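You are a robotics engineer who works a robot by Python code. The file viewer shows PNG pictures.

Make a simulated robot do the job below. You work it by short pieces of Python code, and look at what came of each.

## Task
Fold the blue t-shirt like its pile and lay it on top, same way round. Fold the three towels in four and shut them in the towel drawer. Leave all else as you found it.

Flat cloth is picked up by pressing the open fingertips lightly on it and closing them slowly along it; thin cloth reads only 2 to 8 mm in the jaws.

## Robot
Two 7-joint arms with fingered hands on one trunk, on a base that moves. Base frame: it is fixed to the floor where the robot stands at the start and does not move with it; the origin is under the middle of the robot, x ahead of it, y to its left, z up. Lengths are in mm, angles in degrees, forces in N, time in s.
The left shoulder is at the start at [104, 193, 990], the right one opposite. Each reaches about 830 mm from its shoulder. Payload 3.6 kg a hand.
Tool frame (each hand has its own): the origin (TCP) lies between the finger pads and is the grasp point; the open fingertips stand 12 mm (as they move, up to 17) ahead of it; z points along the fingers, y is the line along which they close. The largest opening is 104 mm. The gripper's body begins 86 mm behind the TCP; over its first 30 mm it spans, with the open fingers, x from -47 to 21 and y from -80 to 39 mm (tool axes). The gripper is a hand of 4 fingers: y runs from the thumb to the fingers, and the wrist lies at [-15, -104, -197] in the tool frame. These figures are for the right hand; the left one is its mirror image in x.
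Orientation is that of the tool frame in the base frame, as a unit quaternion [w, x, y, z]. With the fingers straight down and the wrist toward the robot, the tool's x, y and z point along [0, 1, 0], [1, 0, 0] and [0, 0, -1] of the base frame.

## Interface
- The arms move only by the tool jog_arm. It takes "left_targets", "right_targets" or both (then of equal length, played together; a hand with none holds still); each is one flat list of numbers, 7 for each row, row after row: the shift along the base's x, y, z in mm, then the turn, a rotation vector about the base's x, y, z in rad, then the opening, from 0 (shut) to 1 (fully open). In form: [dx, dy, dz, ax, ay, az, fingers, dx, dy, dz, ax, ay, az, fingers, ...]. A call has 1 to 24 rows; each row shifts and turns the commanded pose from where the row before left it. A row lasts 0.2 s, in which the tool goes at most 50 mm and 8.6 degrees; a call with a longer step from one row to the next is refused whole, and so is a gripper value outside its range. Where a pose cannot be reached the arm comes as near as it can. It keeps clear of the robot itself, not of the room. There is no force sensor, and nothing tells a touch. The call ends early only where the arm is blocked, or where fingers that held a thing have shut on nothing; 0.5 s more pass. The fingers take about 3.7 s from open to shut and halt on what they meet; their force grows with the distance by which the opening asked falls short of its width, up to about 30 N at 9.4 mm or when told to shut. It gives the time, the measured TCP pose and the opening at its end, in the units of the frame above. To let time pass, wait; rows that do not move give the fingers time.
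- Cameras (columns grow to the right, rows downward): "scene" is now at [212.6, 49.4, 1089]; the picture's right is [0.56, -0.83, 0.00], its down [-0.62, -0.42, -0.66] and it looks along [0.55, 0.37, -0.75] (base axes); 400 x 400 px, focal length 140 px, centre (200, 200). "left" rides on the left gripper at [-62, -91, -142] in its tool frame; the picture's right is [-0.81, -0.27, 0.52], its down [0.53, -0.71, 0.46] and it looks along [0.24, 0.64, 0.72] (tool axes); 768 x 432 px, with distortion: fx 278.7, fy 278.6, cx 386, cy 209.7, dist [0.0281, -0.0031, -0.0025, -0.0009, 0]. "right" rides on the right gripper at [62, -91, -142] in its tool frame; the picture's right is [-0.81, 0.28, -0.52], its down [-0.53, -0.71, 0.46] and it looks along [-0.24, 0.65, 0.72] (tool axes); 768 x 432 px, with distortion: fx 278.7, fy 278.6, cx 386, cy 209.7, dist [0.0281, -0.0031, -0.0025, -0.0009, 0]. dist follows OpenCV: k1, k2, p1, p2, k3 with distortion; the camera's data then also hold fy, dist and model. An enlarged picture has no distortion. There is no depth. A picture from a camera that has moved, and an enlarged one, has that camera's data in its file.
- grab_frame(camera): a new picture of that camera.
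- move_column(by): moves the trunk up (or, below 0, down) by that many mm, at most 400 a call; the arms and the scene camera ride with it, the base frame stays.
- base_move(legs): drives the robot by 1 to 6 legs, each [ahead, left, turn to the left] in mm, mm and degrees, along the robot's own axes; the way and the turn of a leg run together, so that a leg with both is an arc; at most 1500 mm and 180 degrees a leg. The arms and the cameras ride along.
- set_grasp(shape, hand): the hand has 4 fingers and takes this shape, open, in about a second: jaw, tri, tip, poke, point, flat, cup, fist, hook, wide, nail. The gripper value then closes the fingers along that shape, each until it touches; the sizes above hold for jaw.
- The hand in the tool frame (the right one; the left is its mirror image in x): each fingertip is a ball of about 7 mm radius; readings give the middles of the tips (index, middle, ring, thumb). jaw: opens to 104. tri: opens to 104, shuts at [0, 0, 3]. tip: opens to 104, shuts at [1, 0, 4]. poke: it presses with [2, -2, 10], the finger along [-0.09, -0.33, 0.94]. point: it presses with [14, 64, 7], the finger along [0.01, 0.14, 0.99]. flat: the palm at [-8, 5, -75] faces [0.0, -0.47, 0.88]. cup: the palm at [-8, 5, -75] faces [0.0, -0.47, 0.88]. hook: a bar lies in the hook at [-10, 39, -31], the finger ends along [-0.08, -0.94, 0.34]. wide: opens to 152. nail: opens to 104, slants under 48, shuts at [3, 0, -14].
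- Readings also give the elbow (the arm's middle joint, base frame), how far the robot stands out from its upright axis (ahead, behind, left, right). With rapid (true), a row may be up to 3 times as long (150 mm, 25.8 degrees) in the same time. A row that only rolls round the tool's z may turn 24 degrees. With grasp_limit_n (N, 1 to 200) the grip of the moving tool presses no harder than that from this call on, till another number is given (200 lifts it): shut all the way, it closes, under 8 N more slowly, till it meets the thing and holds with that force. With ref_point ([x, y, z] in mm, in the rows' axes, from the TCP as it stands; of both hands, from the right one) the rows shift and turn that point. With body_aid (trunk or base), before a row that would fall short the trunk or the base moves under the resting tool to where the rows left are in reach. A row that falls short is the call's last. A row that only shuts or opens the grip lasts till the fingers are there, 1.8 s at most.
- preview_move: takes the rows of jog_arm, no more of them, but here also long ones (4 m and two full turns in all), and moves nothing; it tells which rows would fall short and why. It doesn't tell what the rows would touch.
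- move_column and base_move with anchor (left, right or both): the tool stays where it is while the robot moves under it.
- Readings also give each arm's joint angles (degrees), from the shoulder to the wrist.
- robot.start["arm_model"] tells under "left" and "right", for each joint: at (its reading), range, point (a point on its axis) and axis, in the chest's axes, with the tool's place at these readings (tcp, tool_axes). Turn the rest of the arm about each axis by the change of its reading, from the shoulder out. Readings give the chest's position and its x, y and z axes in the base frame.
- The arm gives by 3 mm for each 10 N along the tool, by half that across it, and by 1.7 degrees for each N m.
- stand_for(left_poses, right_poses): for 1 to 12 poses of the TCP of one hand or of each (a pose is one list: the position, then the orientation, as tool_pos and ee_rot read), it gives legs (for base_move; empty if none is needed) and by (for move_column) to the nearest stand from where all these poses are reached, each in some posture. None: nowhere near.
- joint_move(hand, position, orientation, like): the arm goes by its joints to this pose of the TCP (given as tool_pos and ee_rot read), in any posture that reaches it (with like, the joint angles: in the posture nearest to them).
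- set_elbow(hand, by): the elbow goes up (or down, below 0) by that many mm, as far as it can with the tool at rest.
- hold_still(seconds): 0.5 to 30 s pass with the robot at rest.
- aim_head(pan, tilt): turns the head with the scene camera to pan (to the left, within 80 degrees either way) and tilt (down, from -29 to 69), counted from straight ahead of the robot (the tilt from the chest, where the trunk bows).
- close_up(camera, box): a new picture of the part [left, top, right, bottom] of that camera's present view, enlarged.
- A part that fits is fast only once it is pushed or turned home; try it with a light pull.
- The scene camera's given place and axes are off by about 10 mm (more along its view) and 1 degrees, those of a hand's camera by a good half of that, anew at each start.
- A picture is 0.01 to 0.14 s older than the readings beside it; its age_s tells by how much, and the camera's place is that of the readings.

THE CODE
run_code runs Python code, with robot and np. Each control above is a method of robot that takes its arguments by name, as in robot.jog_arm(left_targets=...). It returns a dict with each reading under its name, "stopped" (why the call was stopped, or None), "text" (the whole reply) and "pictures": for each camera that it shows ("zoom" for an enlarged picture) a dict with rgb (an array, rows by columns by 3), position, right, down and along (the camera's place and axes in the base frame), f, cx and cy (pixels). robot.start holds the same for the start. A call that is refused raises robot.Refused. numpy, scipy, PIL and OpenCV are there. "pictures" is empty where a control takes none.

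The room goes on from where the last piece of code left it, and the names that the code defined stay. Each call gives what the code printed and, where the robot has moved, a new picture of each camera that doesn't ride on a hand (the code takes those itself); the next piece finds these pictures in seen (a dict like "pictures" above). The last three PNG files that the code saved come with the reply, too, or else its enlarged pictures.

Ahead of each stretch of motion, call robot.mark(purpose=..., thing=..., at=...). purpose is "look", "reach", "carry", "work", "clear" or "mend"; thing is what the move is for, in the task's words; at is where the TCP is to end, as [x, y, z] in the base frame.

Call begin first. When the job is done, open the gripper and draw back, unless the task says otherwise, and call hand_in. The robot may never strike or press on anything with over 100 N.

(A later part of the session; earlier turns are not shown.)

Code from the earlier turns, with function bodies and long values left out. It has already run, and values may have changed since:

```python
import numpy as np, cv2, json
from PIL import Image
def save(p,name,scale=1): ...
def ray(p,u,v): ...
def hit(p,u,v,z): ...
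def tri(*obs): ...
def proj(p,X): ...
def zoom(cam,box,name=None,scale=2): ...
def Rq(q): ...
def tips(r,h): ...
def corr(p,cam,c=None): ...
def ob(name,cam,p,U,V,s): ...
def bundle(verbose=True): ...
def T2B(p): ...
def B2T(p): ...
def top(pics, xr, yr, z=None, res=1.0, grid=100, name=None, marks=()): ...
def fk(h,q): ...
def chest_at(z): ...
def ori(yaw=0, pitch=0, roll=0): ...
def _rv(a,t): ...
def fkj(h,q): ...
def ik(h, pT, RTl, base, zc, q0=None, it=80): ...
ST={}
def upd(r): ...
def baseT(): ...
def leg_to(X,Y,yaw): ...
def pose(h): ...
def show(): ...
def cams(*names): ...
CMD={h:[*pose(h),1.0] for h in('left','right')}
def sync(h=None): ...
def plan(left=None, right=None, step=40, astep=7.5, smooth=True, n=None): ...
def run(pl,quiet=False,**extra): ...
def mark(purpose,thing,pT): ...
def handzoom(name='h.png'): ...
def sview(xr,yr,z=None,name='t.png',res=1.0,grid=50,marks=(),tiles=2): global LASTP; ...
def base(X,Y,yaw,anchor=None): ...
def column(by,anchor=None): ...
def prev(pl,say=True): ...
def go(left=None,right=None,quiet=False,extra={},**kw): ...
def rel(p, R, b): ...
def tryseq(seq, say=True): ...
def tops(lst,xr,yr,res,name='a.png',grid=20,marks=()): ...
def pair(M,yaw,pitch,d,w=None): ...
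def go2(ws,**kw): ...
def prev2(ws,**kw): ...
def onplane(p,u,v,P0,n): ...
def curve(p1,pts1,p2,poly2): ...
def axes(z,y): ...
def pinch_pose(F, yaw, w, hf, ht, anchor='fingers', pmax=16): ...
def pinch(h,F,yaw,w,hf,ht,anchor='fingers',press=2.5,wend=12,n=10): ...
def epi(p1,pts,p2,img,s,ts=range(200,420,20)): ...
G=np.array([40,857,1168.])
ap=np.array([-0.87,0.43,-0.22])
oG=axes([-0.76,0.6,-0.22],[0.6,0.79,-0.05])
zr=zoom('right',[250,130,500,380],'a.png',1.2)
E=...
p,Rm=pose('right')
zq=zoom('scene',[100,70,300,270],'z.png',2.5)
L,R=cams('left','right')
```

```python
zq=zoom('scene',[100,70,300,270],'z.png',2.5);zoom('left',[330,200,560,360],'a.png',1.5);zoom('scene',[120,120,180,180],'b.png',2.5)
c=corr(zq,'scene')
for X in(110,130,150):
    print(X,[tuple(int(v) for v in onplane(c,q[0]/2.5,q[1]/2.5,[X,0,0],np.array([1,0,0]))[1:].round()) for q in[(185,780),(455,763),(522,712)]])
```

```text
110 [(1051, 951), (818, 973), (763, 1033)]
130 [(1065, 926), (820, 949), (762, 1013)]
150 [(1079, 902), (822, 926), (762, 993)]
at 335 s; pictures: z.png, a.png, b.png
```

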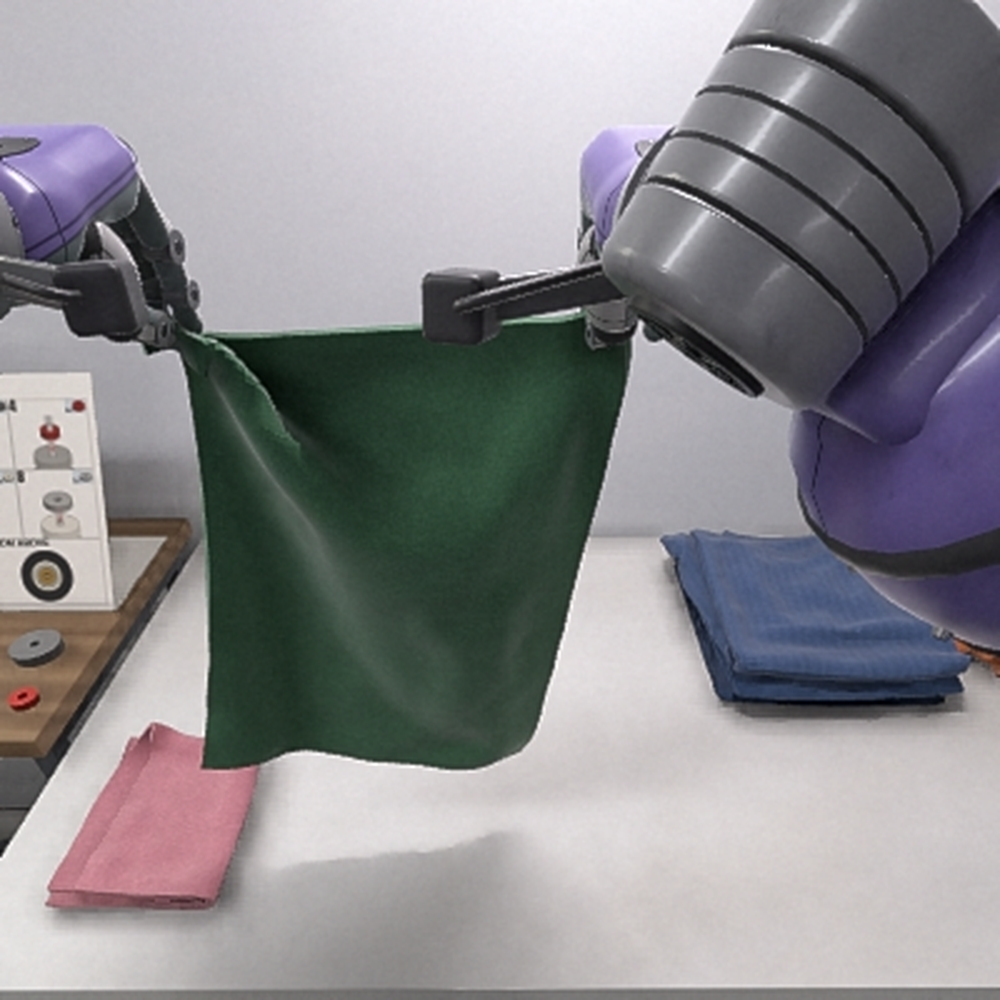

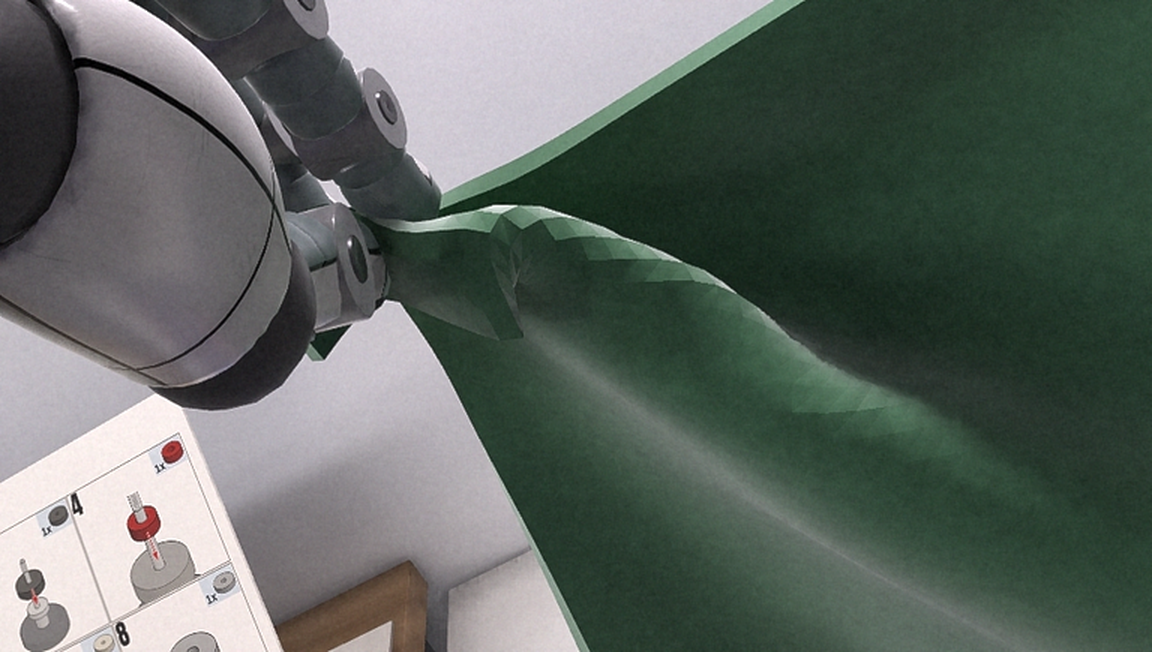

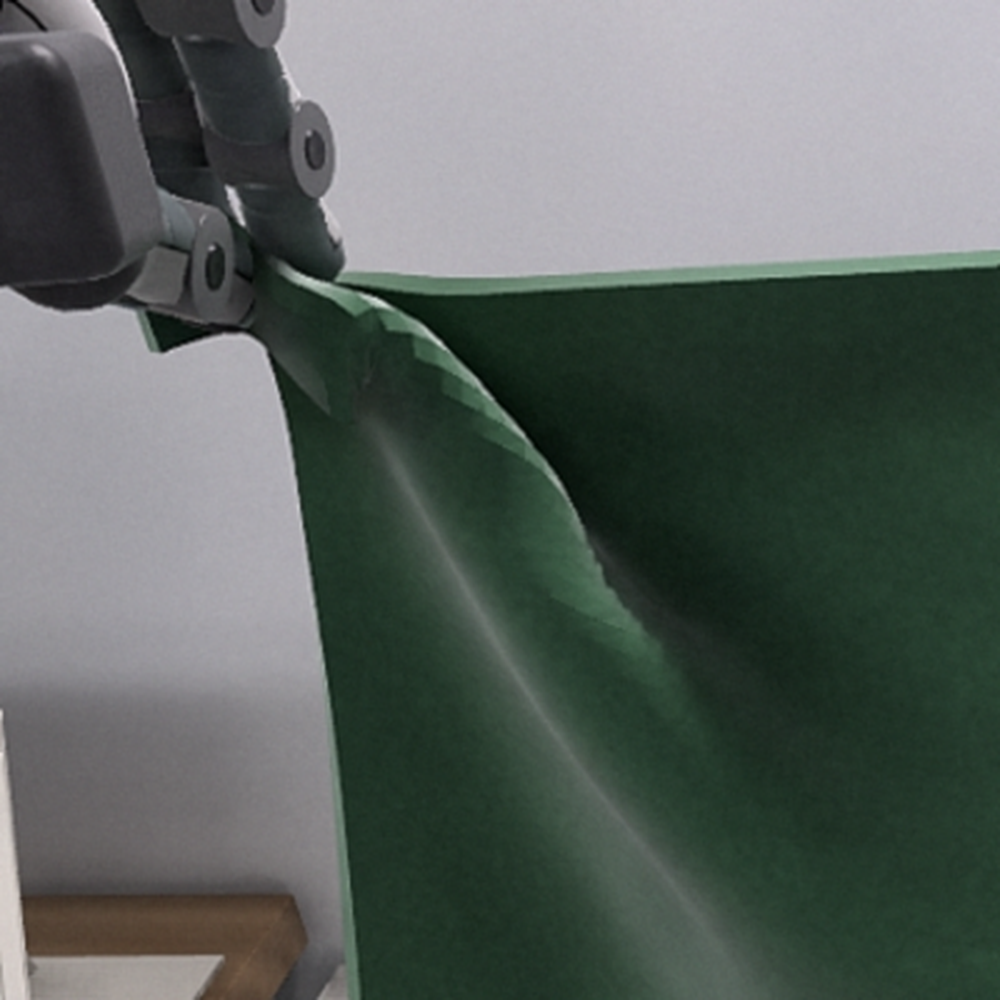

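```python
import inspect
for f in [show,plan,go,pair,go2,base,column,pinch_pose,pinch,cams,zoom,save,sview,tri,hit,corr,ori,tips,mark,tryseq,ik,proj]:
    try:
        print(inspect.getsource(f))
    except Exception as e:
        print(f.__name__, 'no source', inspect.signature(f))
show()
```

```text
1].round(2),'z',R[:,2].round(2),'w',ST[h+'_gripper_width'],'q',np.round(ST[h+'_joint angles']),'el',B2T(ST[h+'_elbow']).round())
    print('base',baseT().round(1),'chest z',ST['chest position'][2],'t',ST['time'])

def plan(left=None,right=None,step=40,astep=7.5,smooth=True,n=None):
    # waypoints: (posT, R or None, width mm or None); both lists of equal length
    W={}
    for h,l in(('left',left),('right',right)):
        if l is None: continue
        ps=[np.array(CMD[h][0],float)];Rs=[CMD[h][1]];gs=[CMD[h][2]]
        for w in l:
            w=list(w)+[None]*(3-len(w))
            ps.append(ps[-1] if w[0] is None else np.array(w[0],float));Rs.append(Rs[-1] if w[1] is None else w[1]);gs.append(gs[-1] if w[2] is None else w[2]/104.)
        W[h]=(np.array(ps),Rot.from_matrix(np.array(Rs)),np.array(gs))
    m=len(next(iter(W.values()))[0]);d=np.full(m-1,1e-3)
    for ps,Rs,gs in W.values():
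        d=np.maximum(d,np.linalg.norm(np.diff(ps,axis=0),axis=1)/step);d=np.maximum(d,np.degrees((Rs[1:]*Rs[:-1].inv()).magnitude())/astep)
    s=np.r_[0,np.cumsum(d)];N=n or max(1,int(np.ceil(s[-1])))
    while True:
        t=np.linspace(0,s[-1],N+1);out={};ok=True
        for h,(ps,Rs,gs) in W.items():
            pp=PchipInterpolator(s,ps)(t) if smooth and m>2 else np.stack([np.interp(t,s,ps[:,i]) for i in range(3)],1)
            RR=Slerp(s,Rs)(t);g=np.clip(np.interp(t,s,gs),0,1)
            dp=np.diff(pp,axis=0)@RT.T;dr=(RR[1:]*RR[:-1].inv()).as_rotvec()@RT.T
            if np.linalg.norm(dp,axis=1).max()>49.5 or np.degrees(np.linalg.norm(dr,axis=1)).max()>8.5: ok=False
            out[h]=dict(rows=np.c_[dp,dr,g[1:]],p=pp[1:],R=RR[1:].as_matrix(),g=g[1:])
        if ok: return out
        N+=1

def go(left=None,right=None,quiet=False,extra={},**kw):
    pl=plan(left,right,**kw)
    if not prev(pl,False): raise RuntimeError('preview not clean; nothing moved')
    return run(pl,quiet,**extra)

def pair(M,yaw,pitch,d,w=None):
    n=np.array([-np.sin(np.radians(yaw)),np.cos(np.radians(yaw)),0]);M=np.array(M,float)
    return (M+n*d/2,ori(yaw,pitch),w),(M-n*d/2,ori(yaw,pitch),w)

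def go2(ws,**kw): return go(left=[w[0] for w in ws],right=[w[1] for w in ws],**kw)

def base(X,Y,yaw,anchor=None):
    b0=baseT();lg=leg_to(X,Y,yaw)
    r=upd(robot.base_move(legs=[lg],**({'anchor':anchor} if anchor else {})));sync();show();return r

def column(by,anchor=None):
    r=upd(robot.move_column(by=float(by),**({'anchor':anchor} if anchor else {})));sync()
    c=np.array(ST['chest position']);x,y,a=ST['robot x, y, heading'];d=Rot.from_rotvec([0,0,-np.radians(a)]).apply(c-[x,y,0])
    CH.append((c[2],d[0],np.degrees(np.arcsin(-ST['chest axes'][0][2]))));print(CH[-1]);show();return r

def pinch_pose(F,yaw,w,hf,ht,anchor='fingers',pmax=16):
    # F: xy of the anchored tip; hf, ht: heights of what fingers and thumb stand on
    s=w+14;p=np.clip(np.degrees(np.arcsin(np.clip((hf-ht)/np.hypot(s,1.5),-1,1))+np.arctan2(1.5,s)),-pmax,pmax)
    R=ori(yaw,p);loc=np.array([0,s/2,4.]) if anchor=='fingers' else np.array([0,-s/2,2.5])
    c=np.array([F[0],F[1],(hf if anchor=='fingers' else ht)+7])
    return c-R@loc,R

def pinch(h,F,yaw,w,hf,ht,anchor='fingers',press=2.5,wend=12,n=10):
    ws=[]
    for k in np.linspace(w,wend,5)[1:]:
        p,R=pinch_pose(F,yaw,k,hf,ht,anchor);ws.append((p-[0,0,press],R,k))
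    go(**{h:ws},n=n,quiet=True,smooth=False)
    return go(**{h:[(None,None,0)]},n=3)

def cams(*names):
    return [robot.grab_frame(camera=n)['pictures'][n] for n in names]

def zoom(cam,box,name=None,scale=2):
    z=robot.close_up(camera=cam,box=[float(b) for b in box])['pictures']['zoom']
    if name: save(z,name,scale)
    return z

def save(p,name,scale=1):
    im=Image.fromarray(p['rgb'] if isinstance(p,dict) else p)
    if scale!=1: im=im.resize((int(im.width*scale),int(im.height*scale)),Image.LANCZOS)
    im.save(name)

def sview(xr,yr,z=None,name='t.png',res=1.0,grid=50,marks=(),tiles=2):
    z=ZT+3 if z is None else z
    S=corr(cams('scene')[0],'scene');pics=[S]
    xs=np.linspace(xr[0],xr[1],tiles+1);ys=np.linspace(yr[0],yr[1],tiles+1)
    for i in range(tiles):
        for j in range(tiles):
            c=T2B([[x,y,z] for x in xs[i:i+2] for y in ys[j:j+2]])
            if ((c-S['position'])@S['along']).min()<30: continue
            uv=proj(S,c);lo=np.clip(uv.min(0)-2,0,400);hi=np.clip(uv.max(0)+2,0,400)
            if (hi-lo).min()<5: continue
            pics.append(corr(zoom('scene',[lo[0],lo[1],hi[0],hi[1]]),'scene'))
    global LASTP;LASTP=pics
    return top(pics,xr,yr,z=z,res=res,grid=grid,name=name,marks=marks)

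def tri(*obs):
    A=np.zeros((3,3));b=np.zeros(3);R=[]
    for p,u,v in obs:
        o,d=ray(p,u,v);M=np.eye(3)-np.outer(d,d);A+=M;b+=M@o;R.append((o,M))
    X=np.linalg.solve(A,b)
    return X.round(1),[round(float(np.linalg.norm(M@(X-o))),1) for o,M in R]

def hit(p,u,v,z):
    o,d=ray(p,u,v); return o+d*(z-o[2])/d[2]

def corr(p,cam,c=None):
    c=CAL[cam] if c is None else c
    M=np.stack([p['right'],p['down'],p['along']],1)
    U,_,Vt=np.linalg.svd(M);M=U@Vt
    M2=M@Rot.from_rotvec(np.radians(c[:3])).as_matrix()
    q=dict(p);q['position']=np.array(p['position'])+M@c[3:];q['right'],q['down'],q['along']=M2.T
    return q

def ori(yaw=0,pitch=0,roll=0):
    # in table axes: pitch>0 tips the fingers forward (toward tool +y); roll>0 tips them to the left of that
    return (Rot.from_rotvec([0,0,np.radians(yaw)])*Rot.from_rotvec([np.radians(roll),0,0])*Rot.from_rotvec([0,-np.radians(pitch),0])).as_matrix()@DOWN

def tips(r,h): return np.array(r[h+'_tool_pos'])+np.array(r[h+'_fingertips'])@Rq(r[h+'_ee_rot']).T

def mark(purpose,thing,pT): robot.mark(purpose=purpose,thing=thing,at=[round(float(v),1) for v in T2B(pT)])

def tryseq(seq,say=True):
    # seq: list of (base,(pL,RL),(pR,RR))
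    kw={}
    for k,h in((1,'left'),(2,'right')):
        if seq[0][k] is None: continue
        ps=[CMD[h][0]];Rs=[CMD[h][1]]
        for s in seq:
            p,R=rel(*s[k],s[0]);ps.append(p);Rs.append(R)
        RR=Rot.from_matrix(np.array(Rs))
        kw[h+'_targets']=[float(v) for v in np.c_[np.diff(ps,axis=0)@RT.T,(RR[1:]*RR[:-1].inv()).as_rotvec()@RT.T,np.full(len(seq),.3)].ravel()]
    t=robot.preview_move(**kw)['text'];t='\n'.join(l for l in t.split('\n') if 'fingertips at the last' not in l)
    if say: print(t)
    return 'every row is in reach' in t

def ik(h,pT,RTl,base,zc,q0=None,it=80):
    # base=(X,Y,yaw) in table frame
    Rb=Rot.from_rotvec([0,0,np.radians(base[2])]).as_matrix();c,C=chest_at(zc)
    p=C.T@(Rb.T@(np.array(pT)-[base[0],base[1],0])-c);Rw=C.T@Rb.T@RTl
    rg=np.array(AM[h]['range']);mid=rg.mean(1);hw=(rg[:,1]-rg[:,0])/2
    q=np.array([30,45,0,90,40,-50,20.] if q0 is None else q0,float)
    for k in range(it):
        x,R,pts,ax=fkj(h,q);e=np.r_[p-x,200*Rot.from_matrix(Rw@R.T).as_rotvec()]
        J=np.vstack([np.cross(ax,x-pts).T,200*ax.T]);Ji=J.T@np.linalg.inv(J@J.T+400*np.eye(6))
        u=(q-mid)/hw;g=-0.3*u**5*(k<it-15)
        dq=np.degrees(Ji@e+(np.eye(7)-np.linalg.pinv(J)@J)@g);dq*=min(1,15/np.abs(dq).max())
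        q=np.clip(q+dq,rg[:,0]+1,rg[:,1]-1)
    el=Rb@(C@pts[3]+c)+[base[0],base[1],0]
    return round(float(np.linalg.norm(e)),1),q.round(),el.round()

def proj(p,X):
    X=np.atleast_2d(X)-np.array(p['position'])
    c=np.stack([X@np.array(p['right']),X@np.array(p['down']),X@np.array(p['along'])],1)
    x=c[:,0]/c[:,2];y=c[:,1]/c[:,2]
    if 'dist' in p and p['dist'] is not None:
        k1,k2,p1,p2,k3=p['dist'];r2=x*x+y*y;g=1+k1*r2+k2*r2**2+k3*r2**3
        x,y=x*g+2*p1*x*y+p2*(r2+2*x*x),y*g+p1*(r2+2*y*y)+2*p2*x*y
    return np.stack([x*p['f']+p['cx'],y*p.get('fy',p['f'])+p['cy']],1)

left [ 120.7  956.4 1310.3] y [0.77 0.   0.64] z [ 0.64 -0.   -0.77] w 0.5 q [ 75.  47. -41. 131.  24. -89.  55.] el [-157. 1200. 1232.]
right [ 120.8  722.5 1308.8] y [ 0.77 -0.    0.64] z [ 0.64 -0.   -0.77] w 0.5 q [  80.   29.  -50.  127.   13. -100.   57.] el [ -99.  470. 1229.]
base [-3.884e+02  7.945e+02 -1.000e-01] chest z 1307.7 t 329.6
at 335 s; pictures: none, as the robot has not moved
```

```python
S,Lc,Rc=cams('scene','left','right')
save(S,'s.png',2.5);
im=Image.new('RGB',(1536,432));im.paste(Image.fromarray(Lc['rgb']),(0,0));im.paste(Image.fromarray(Rc['rgb']),(768,0));im.save('h.png')
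z=zoom('scene',[110,100,290,280],'z.png',2.5)
print(CMD)
```

```text
{'left': [array([ 120.,  958., 1310.]), array([[ 0.        ,  0.76604444,  0.64278761],
       [ 1.        ,  0.        ,  0.        ],
       [ 0.        ,  0.64278761, -0.76604444]]), 0.0], 'right': [array([ 120.,  722., 1310.]), array([[ 1.38777878e-17,  7.66044443e-01,  6.42787610e-01],
       [ 1.00000000e+00,  1.38777878e-17, -5.55111512e-17],
       [-5.55111512e-17,  6.42787610e-01, -7.66044443e-01]]), 0.0]}
at 335 s; pictures: s.png, h.png, z.png
```

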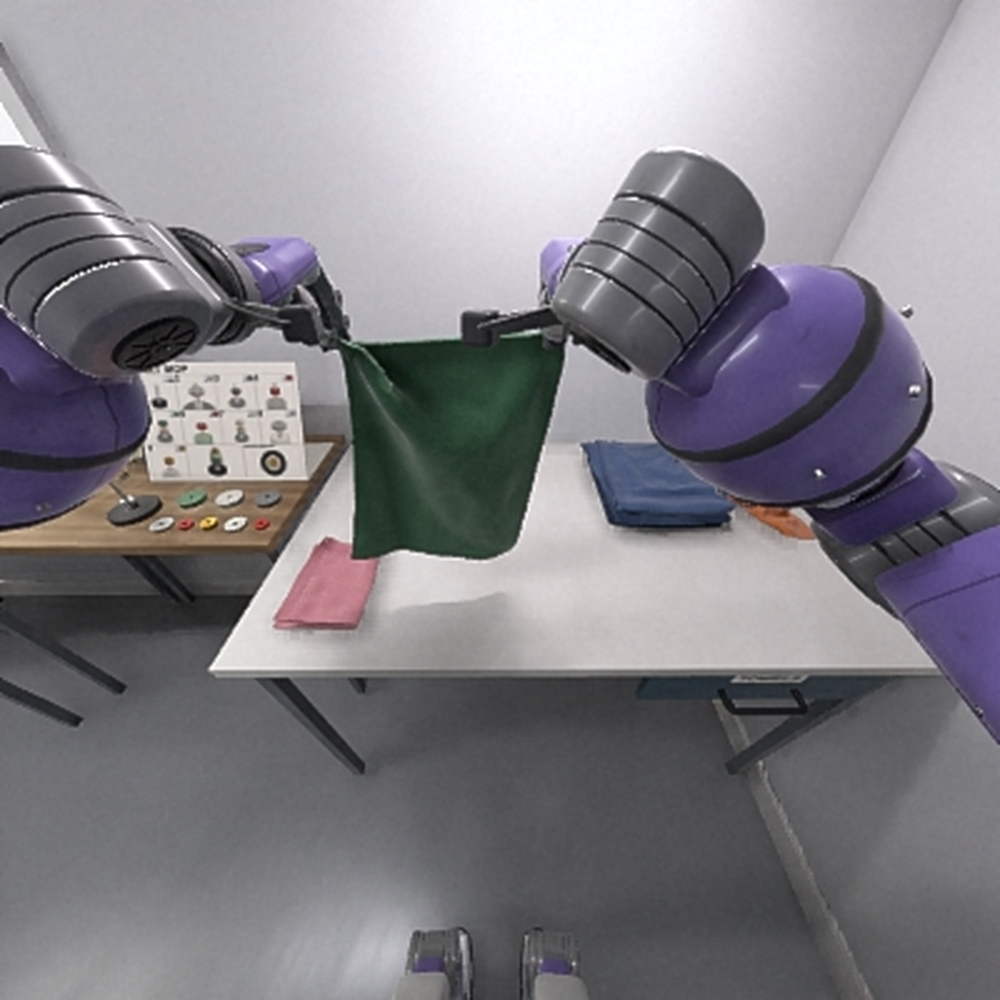

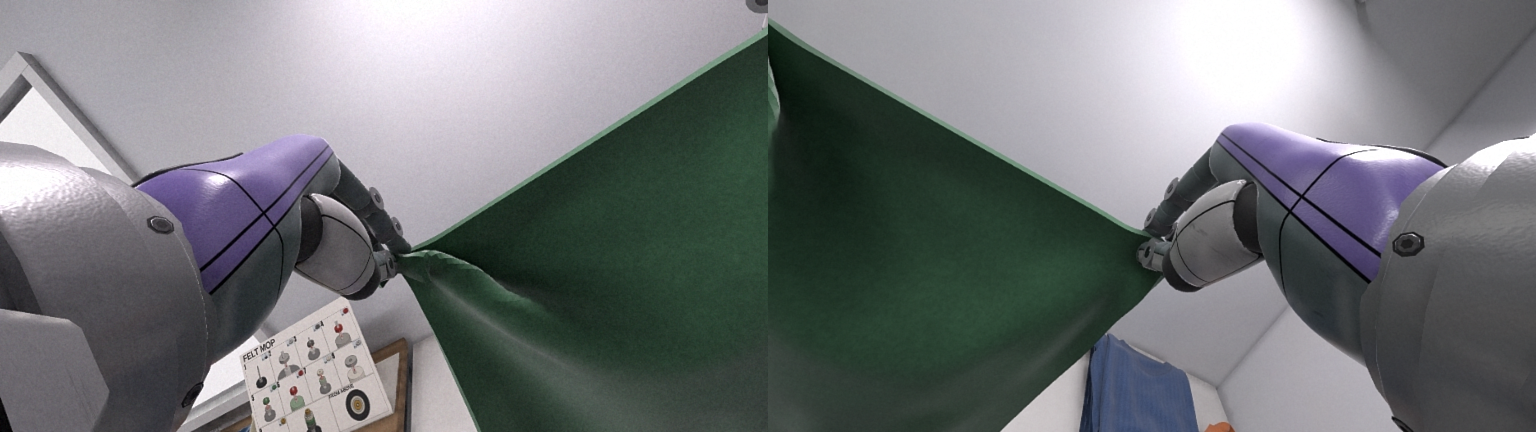

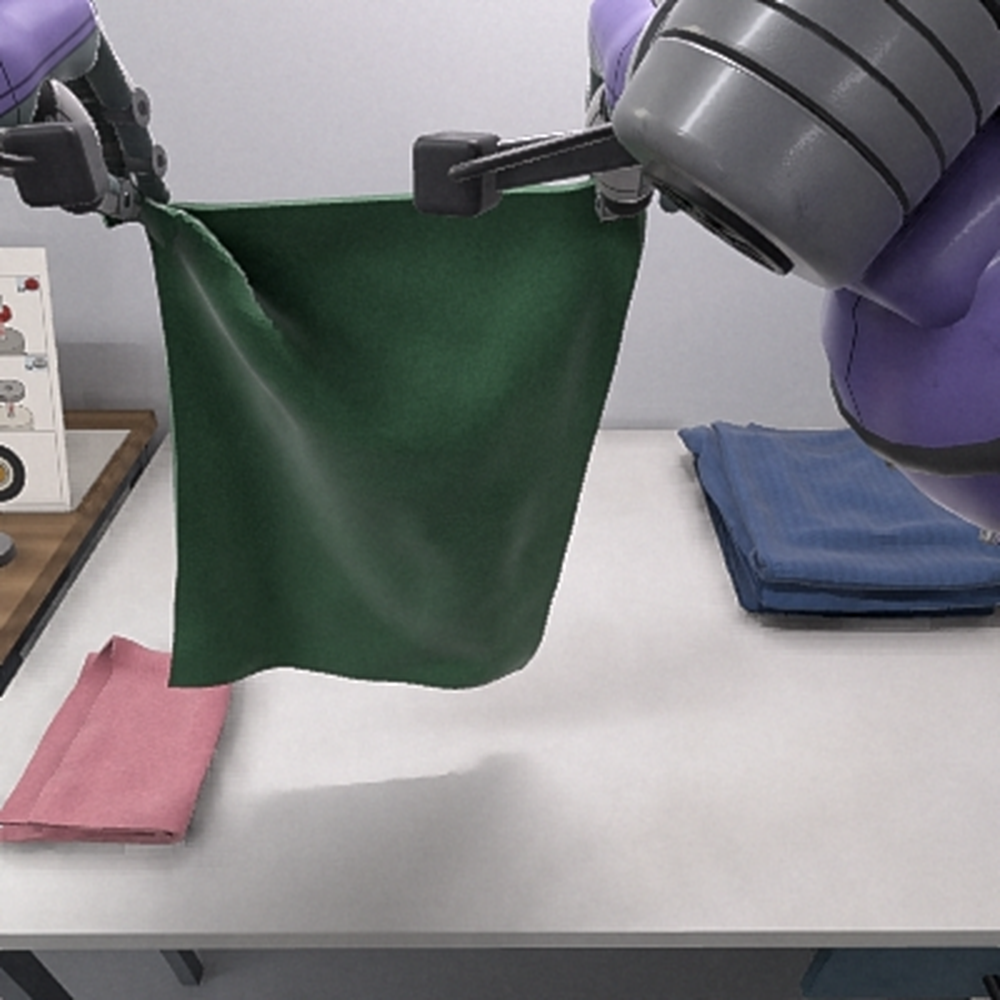

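```python
YC=778
ws=[pair([80,YC+6,1255],0,34,232),pair([70,YC,1215],0,31,232),pair([84,YC,1185],0,31,232),pair([135,YC,1145],0,30,232),pair([220,YC,1085],0,27,232),pair([300,YC,1035],0,24,232)]
pl=plan([w[0] for w in ws],[w[1] for w in ws],step=22)
print(len(pl['left']['rows']));prev(pl)
```

```text
20
20 rows every row is in reach
at 335 s; pictures: scene
```

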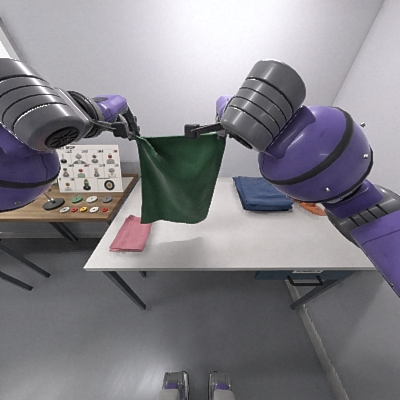

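```python
mark('work','green towel',[300,YC+116,1035])
go2(ws[:2],n=10,quiet=True)
S=cams('scene')[0];z1=zoom('scene',[110,110,290,290],'z1.png',2)
go2(ws[2:],step=24)
sview((-20,420),(520,1220),res=1.6)
z=zoom('scene',[110,110,290,290],'z.png',2.5)
```

```text
left [ 301.4  893.5 1035.9] err [ 1.4 -0.5  0.9] w 0.5 tipz [4.0, 5.8, -0.2, 0.7] q [ 69.  22. -61.  71.  12. -51.  56.]
right [ 300.8  662.3 1034.4] err [ 0.8  0.3 -0.6] w 0.8 tipz [4.8, 2.5, -0.3, -0.3] q [ 66.  24. -57.  72.  13. -50.  52.]
at 343 s; pictures: scene, z1.png, t.png, z.png
```

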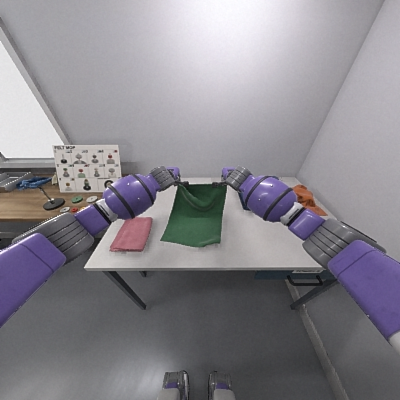

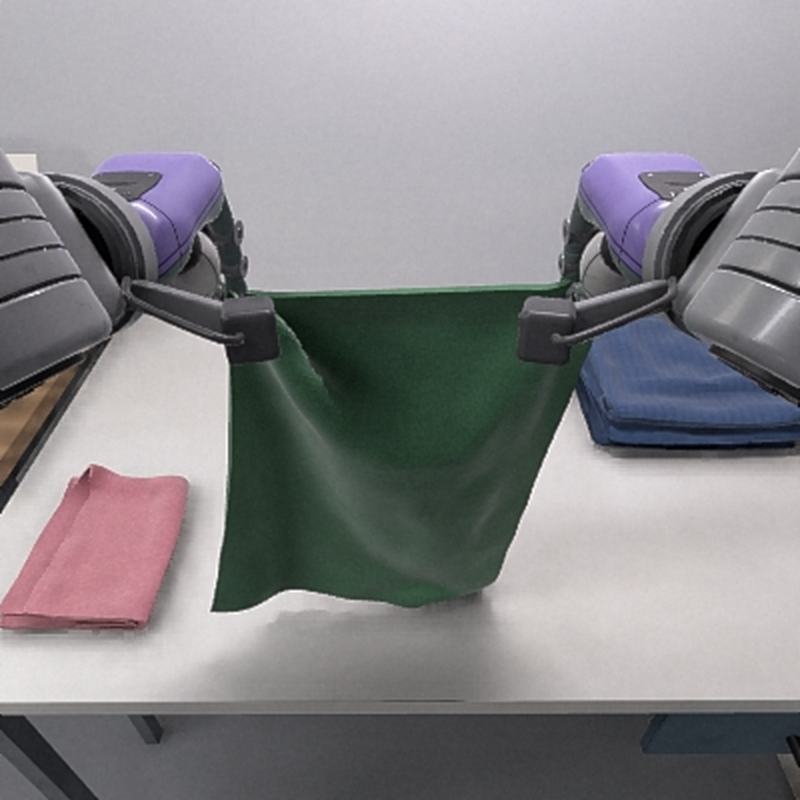

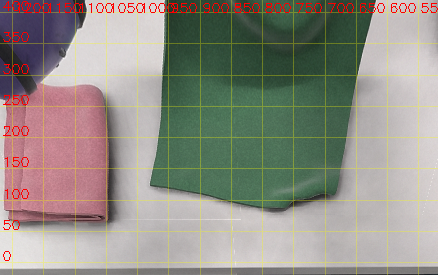

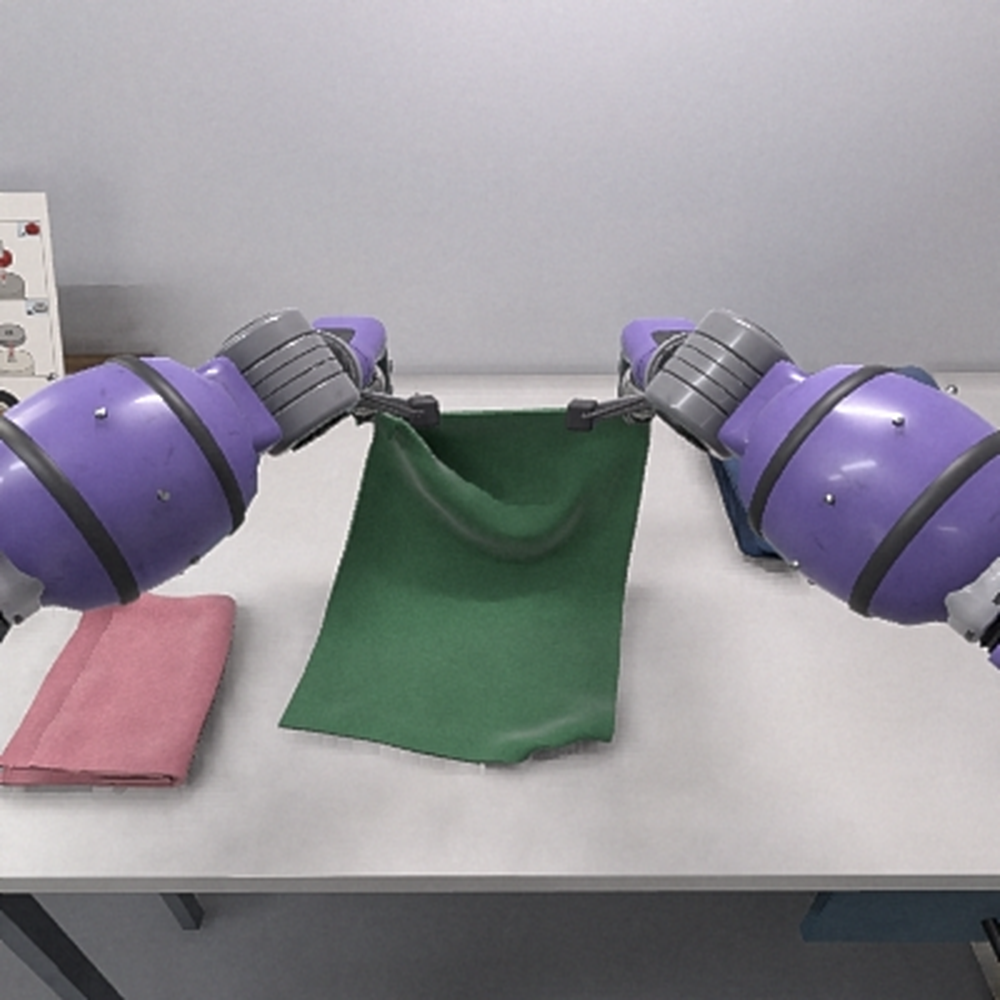

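```python
mark('work','green towel',[390,894,1035])
base(-298,794.5,0)
sview((-20,420),(520,1220),res=0.8)
z=zoom('scene',[110,110,290,290],'z.png',2.5)
```

```text
left [ 391.4  894.4 1036.1] y [ 0.91 -0.    0.41] z [ 0.41 -0.   -0.91] w 0.5 q [ 69.  22. -61.  71.  11. -51.  56.] el [ -19. 1078. 1165.]
right [ 391.2  663.1 1035. ] y [0.91 0.   0.41] z [ 0.41  0.   -0.91] w 0.8 q [ 66.  24. -57.  72.  13. -50.  51.] el [ -28.  493. 1159.]
base [-2.938e+02  7.940e+02 -2.000e-01] chest z 1308.4 t 345.2
at 346 s; pictures: scene, t.png, z.png
```

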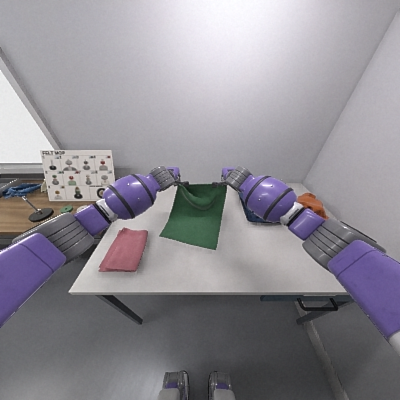

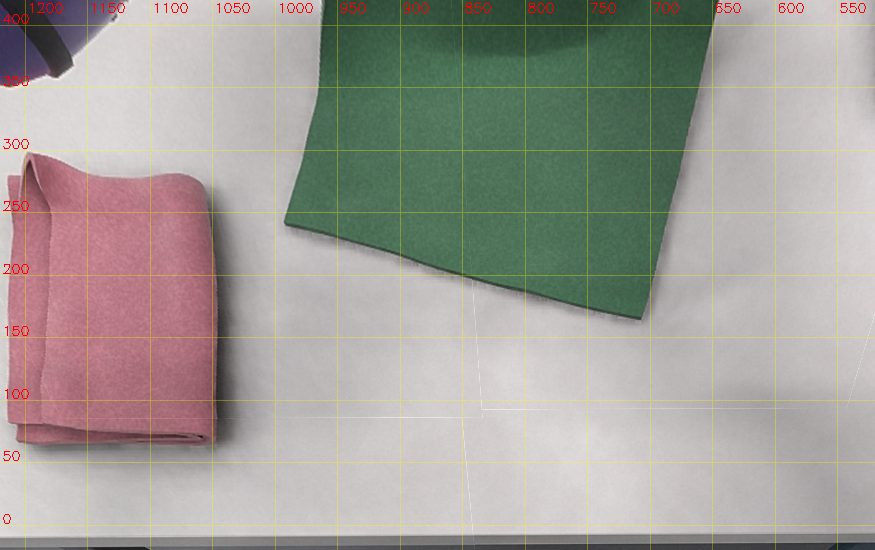

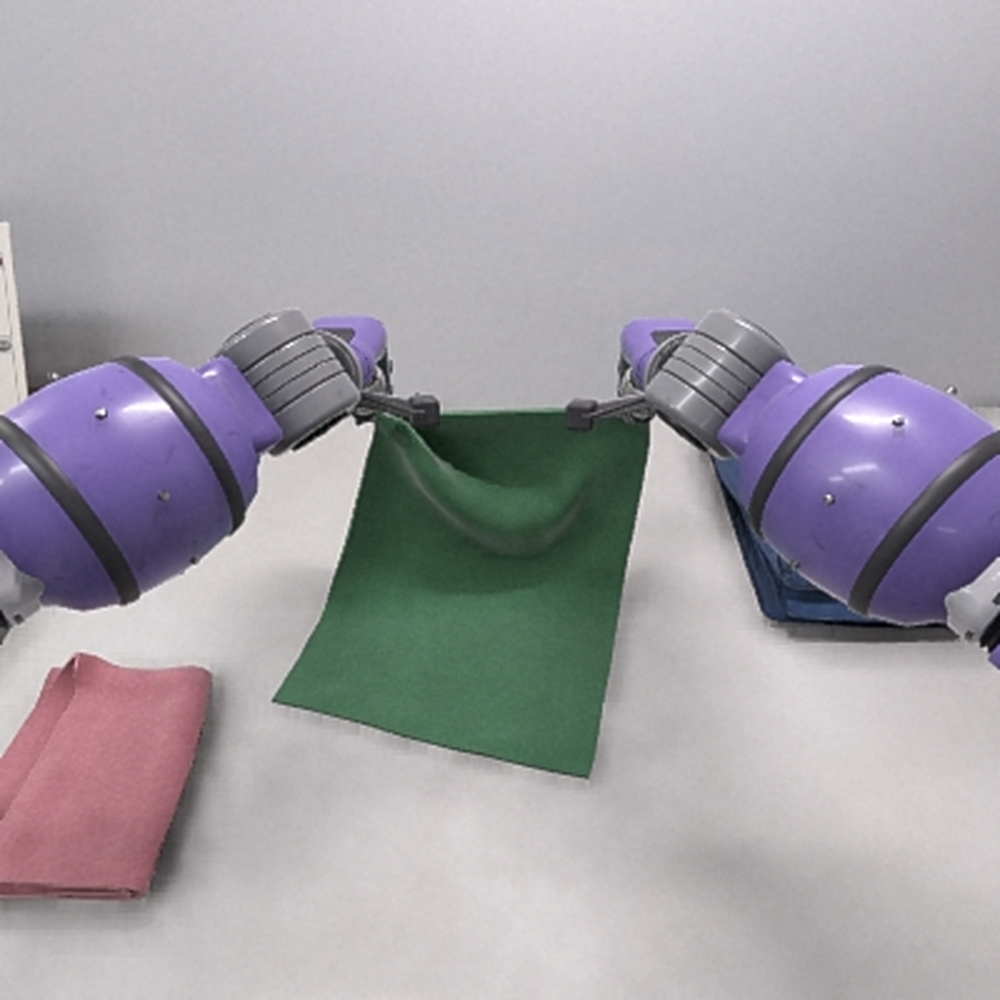

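```python
u=np.array([np.cos(np.radians(-14.5)),np.sin(np.radians(-14.5)),0]);nn=np.array([-u[1],u[0],0]);O=np.array([165,707,0.])
def tc(a,b,z): return O+a*u+b*nn+[0,0,z]
L=[(tc(140,243,988),ori(-5,27)),(tc(90,249,922),ori(-10,32)),(tc(52,252,856),ori(-14,36)),(tc(48,252,848),ori(-14,36))]
R=[(tc(164,16,1000),ori(-5,27)),(tc(84,19,932),ori(-10,32)),(tc(32,20,854),ori(-14,36)),(tc(28,20,846),ori(-14,36))]
mark('work','green towel',R[-1][0])
go(left=L,right=R,step=22)
print(ST['stands out'])
sview((80,520),(600,1080),res=0.7)
S,Lc,Rc=cams('scene','left','right')
im=Image.new('RGB',(1536,432));im.paste(Image.fromarray(Lc['rgb']),(0,0));im.paste(Image.fromarray(Rc['rgb']),(768,0));im.save('h.png')
z=zoom('scene',[140,150,260,270],'z.png',2.5)
```

```text
left [274.7 938.3 848.6] err [ 0.2 -0.7  0.6] w 0.5 tipz [4.0, 5.8, -0.2, 0.7] q [ 28.  27. -40.  74. -41. -12.  78.]
right [196.8 720.5 846. ] err [-0.3  1.1 -0. ] w 0.8 tipz [4.8, 2.5, -0.3, 0.0] q [ 31.  18. -66.  85. -48. -70.  96.]
[600.0, 260.0, 390.0, 340.0]
at 349 s; pictures: scene, t.png, h.png, z.png
```

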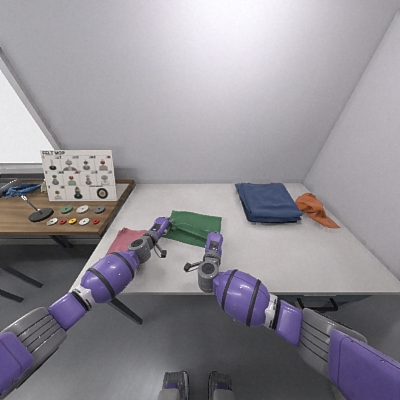

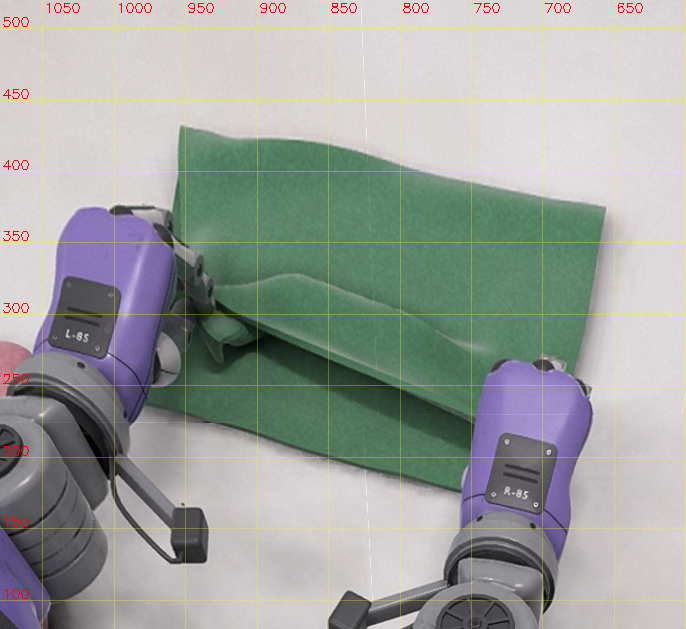

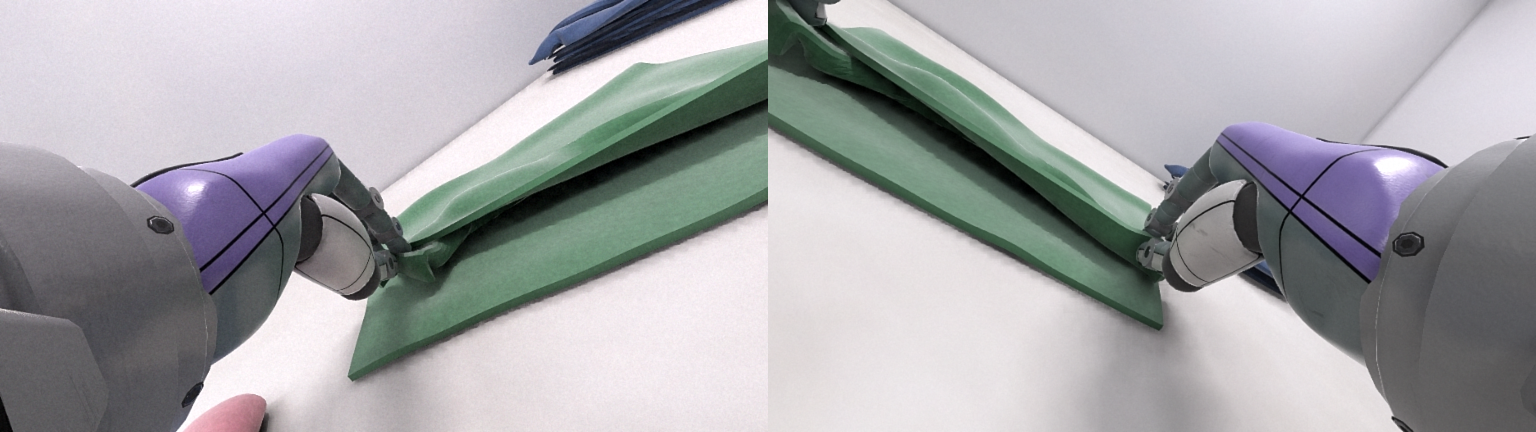

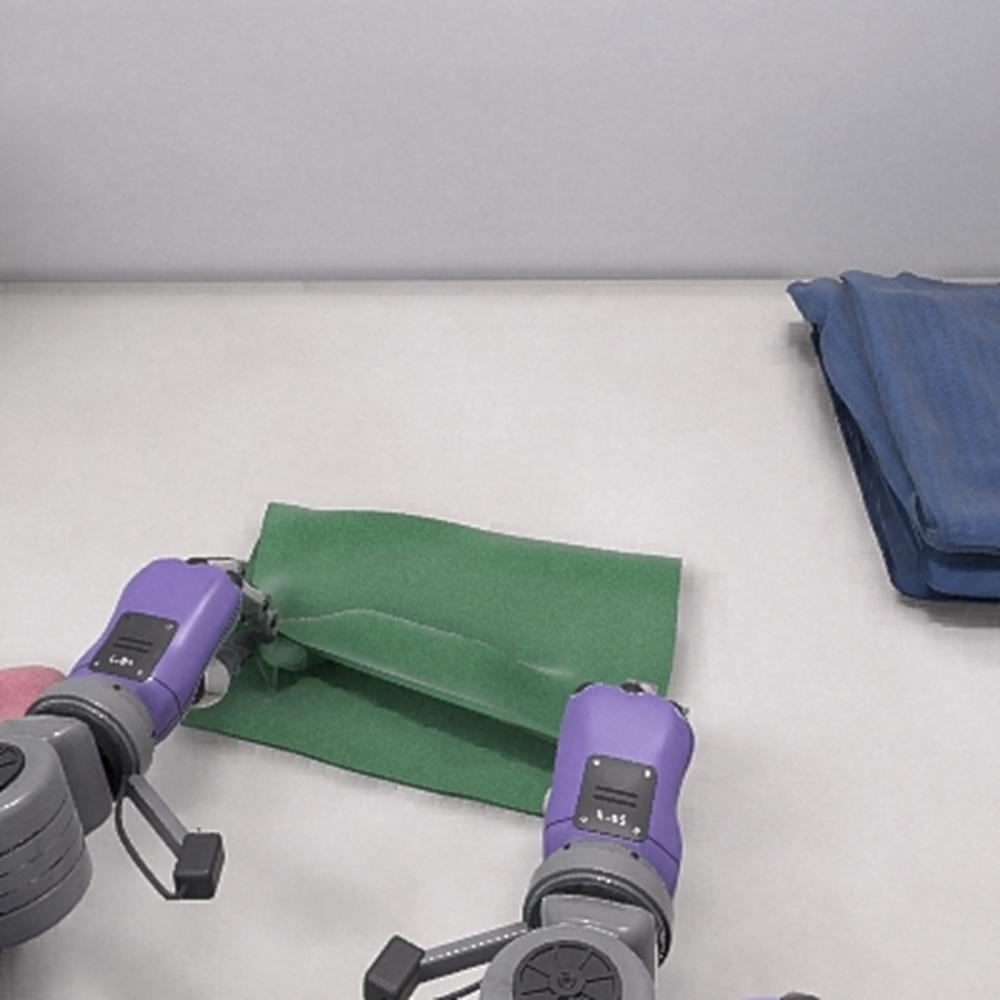

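```python
mark('clear','green towel',tc(-60,10,930))
go(left=[(tc(48,252,851),None,28)],right=[(tc(28,20,848),None,24)],n=5,quiet=True)
go(left=[(tc(8,275,856),None,30),(tc(-40,290,890),None,34),(tc(-60,295,960),ori(-14,28),40)],right=[(tc(-8,18,852),None,26),(tc(-45,12,885),None,34),(tc(-60,5,960),ori(-14,28),40)],step=22)
sview((80,520),(600,1080),res=0.7)
S,Lc,Rc=cams('scene','left','right')
im=Image.new('RGB',(1536,432));im.paste(Image.fromarray(Lc['rgb']),(0,0));im.paste(Image.fromarray(Rc['rgb']),(768,0));im.save('h.png')
z=zoom('scene',[140,170,240,270],'z.png',2.5)
```

```text
left [ 181.2 1006.9  959.5] err [ 0.4 -0.7 -0.5] w 38.0 tipz [4.0, 3.8, -0.1, 3.0] q [ 30.  62. -51. 115.  -7. -33.  72.]
right [108.6 726.7 960.1] err [ 0.4 -0.2  0.1] w 39.5 tipz [3.2, 4.7, 0.1, 3.8] q [ 27.  25. -63. 122. -36. -92.  73.]
at 354 s; pictures: scene, t.png, h.png, z.png
```

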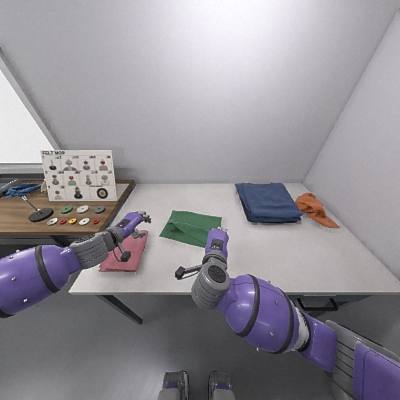

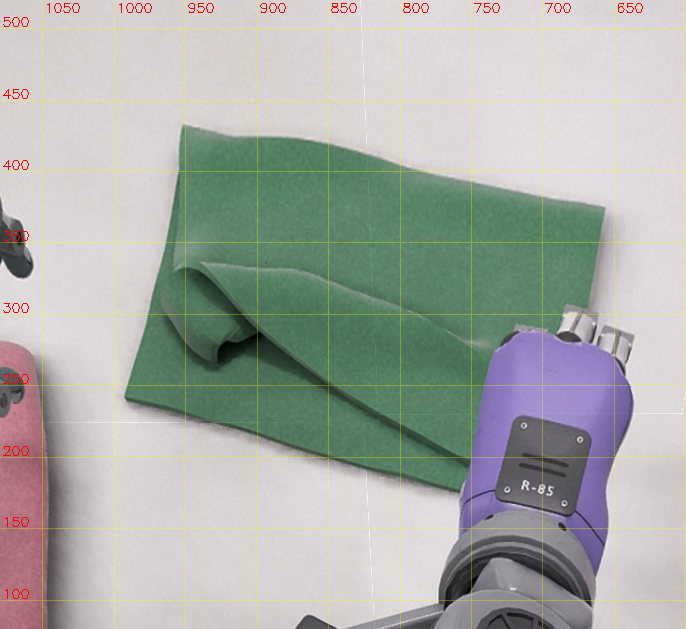

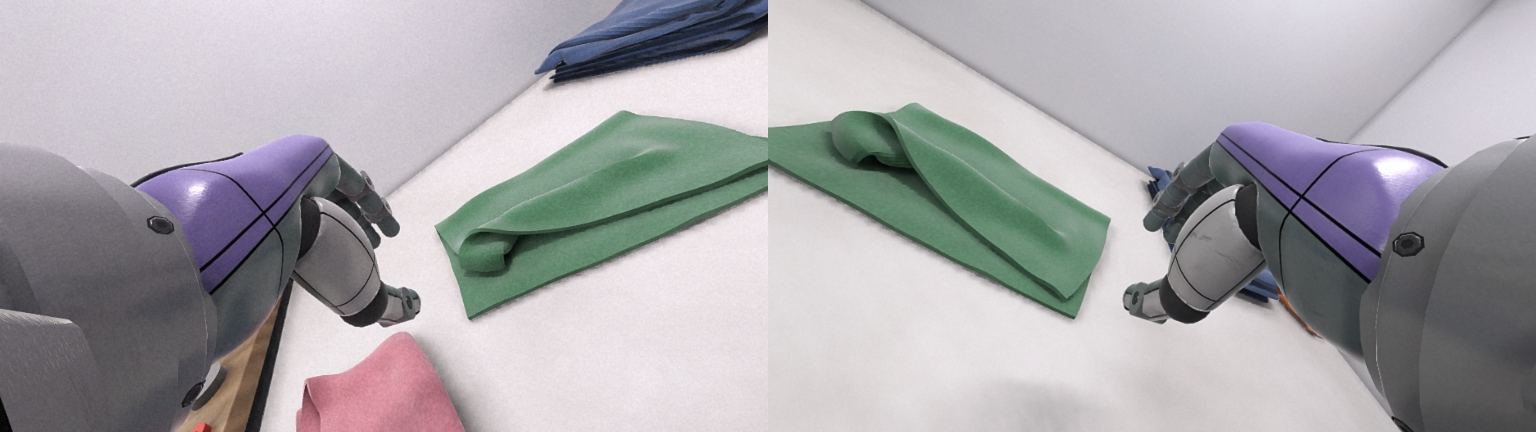

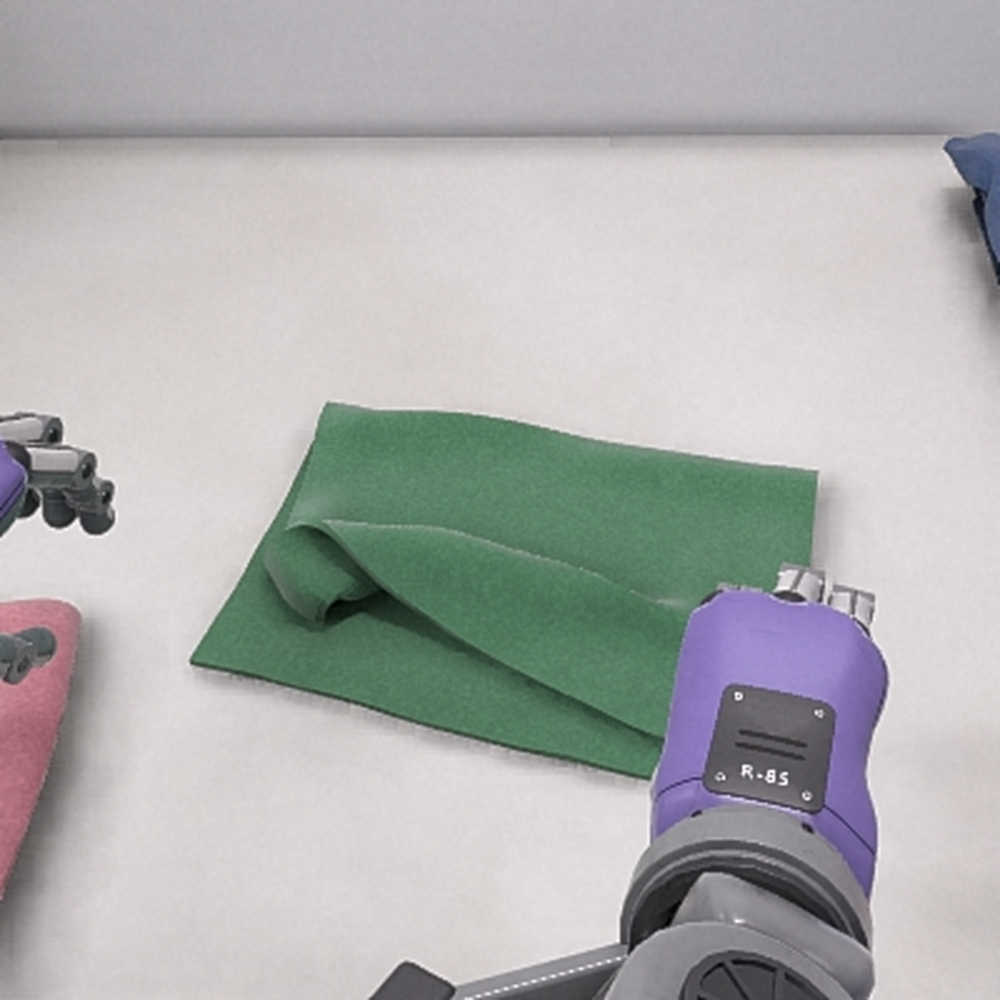

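```python
zl=corr(zoom('left',[425,195,545,315],'zl.png',1),'left')
zr=corr(zoom('right',[45,85,165,205],'zr.png',1),'right')
zs=corr(zoom('scene',[158,208,192,242]),'scene');save(zs,'zs.png',2)
print(zl['rgb'].shape,zr['rgb'].shape,zs['rgb'].shape)
save(zl,'zl.png',2);save(zr,'zr.png',2)
```

```text
(435, 768, 3) (435, 768, 3) (400, 400, 3)
at 354 s; pictures: zs.png, zl.png, zr.png
```

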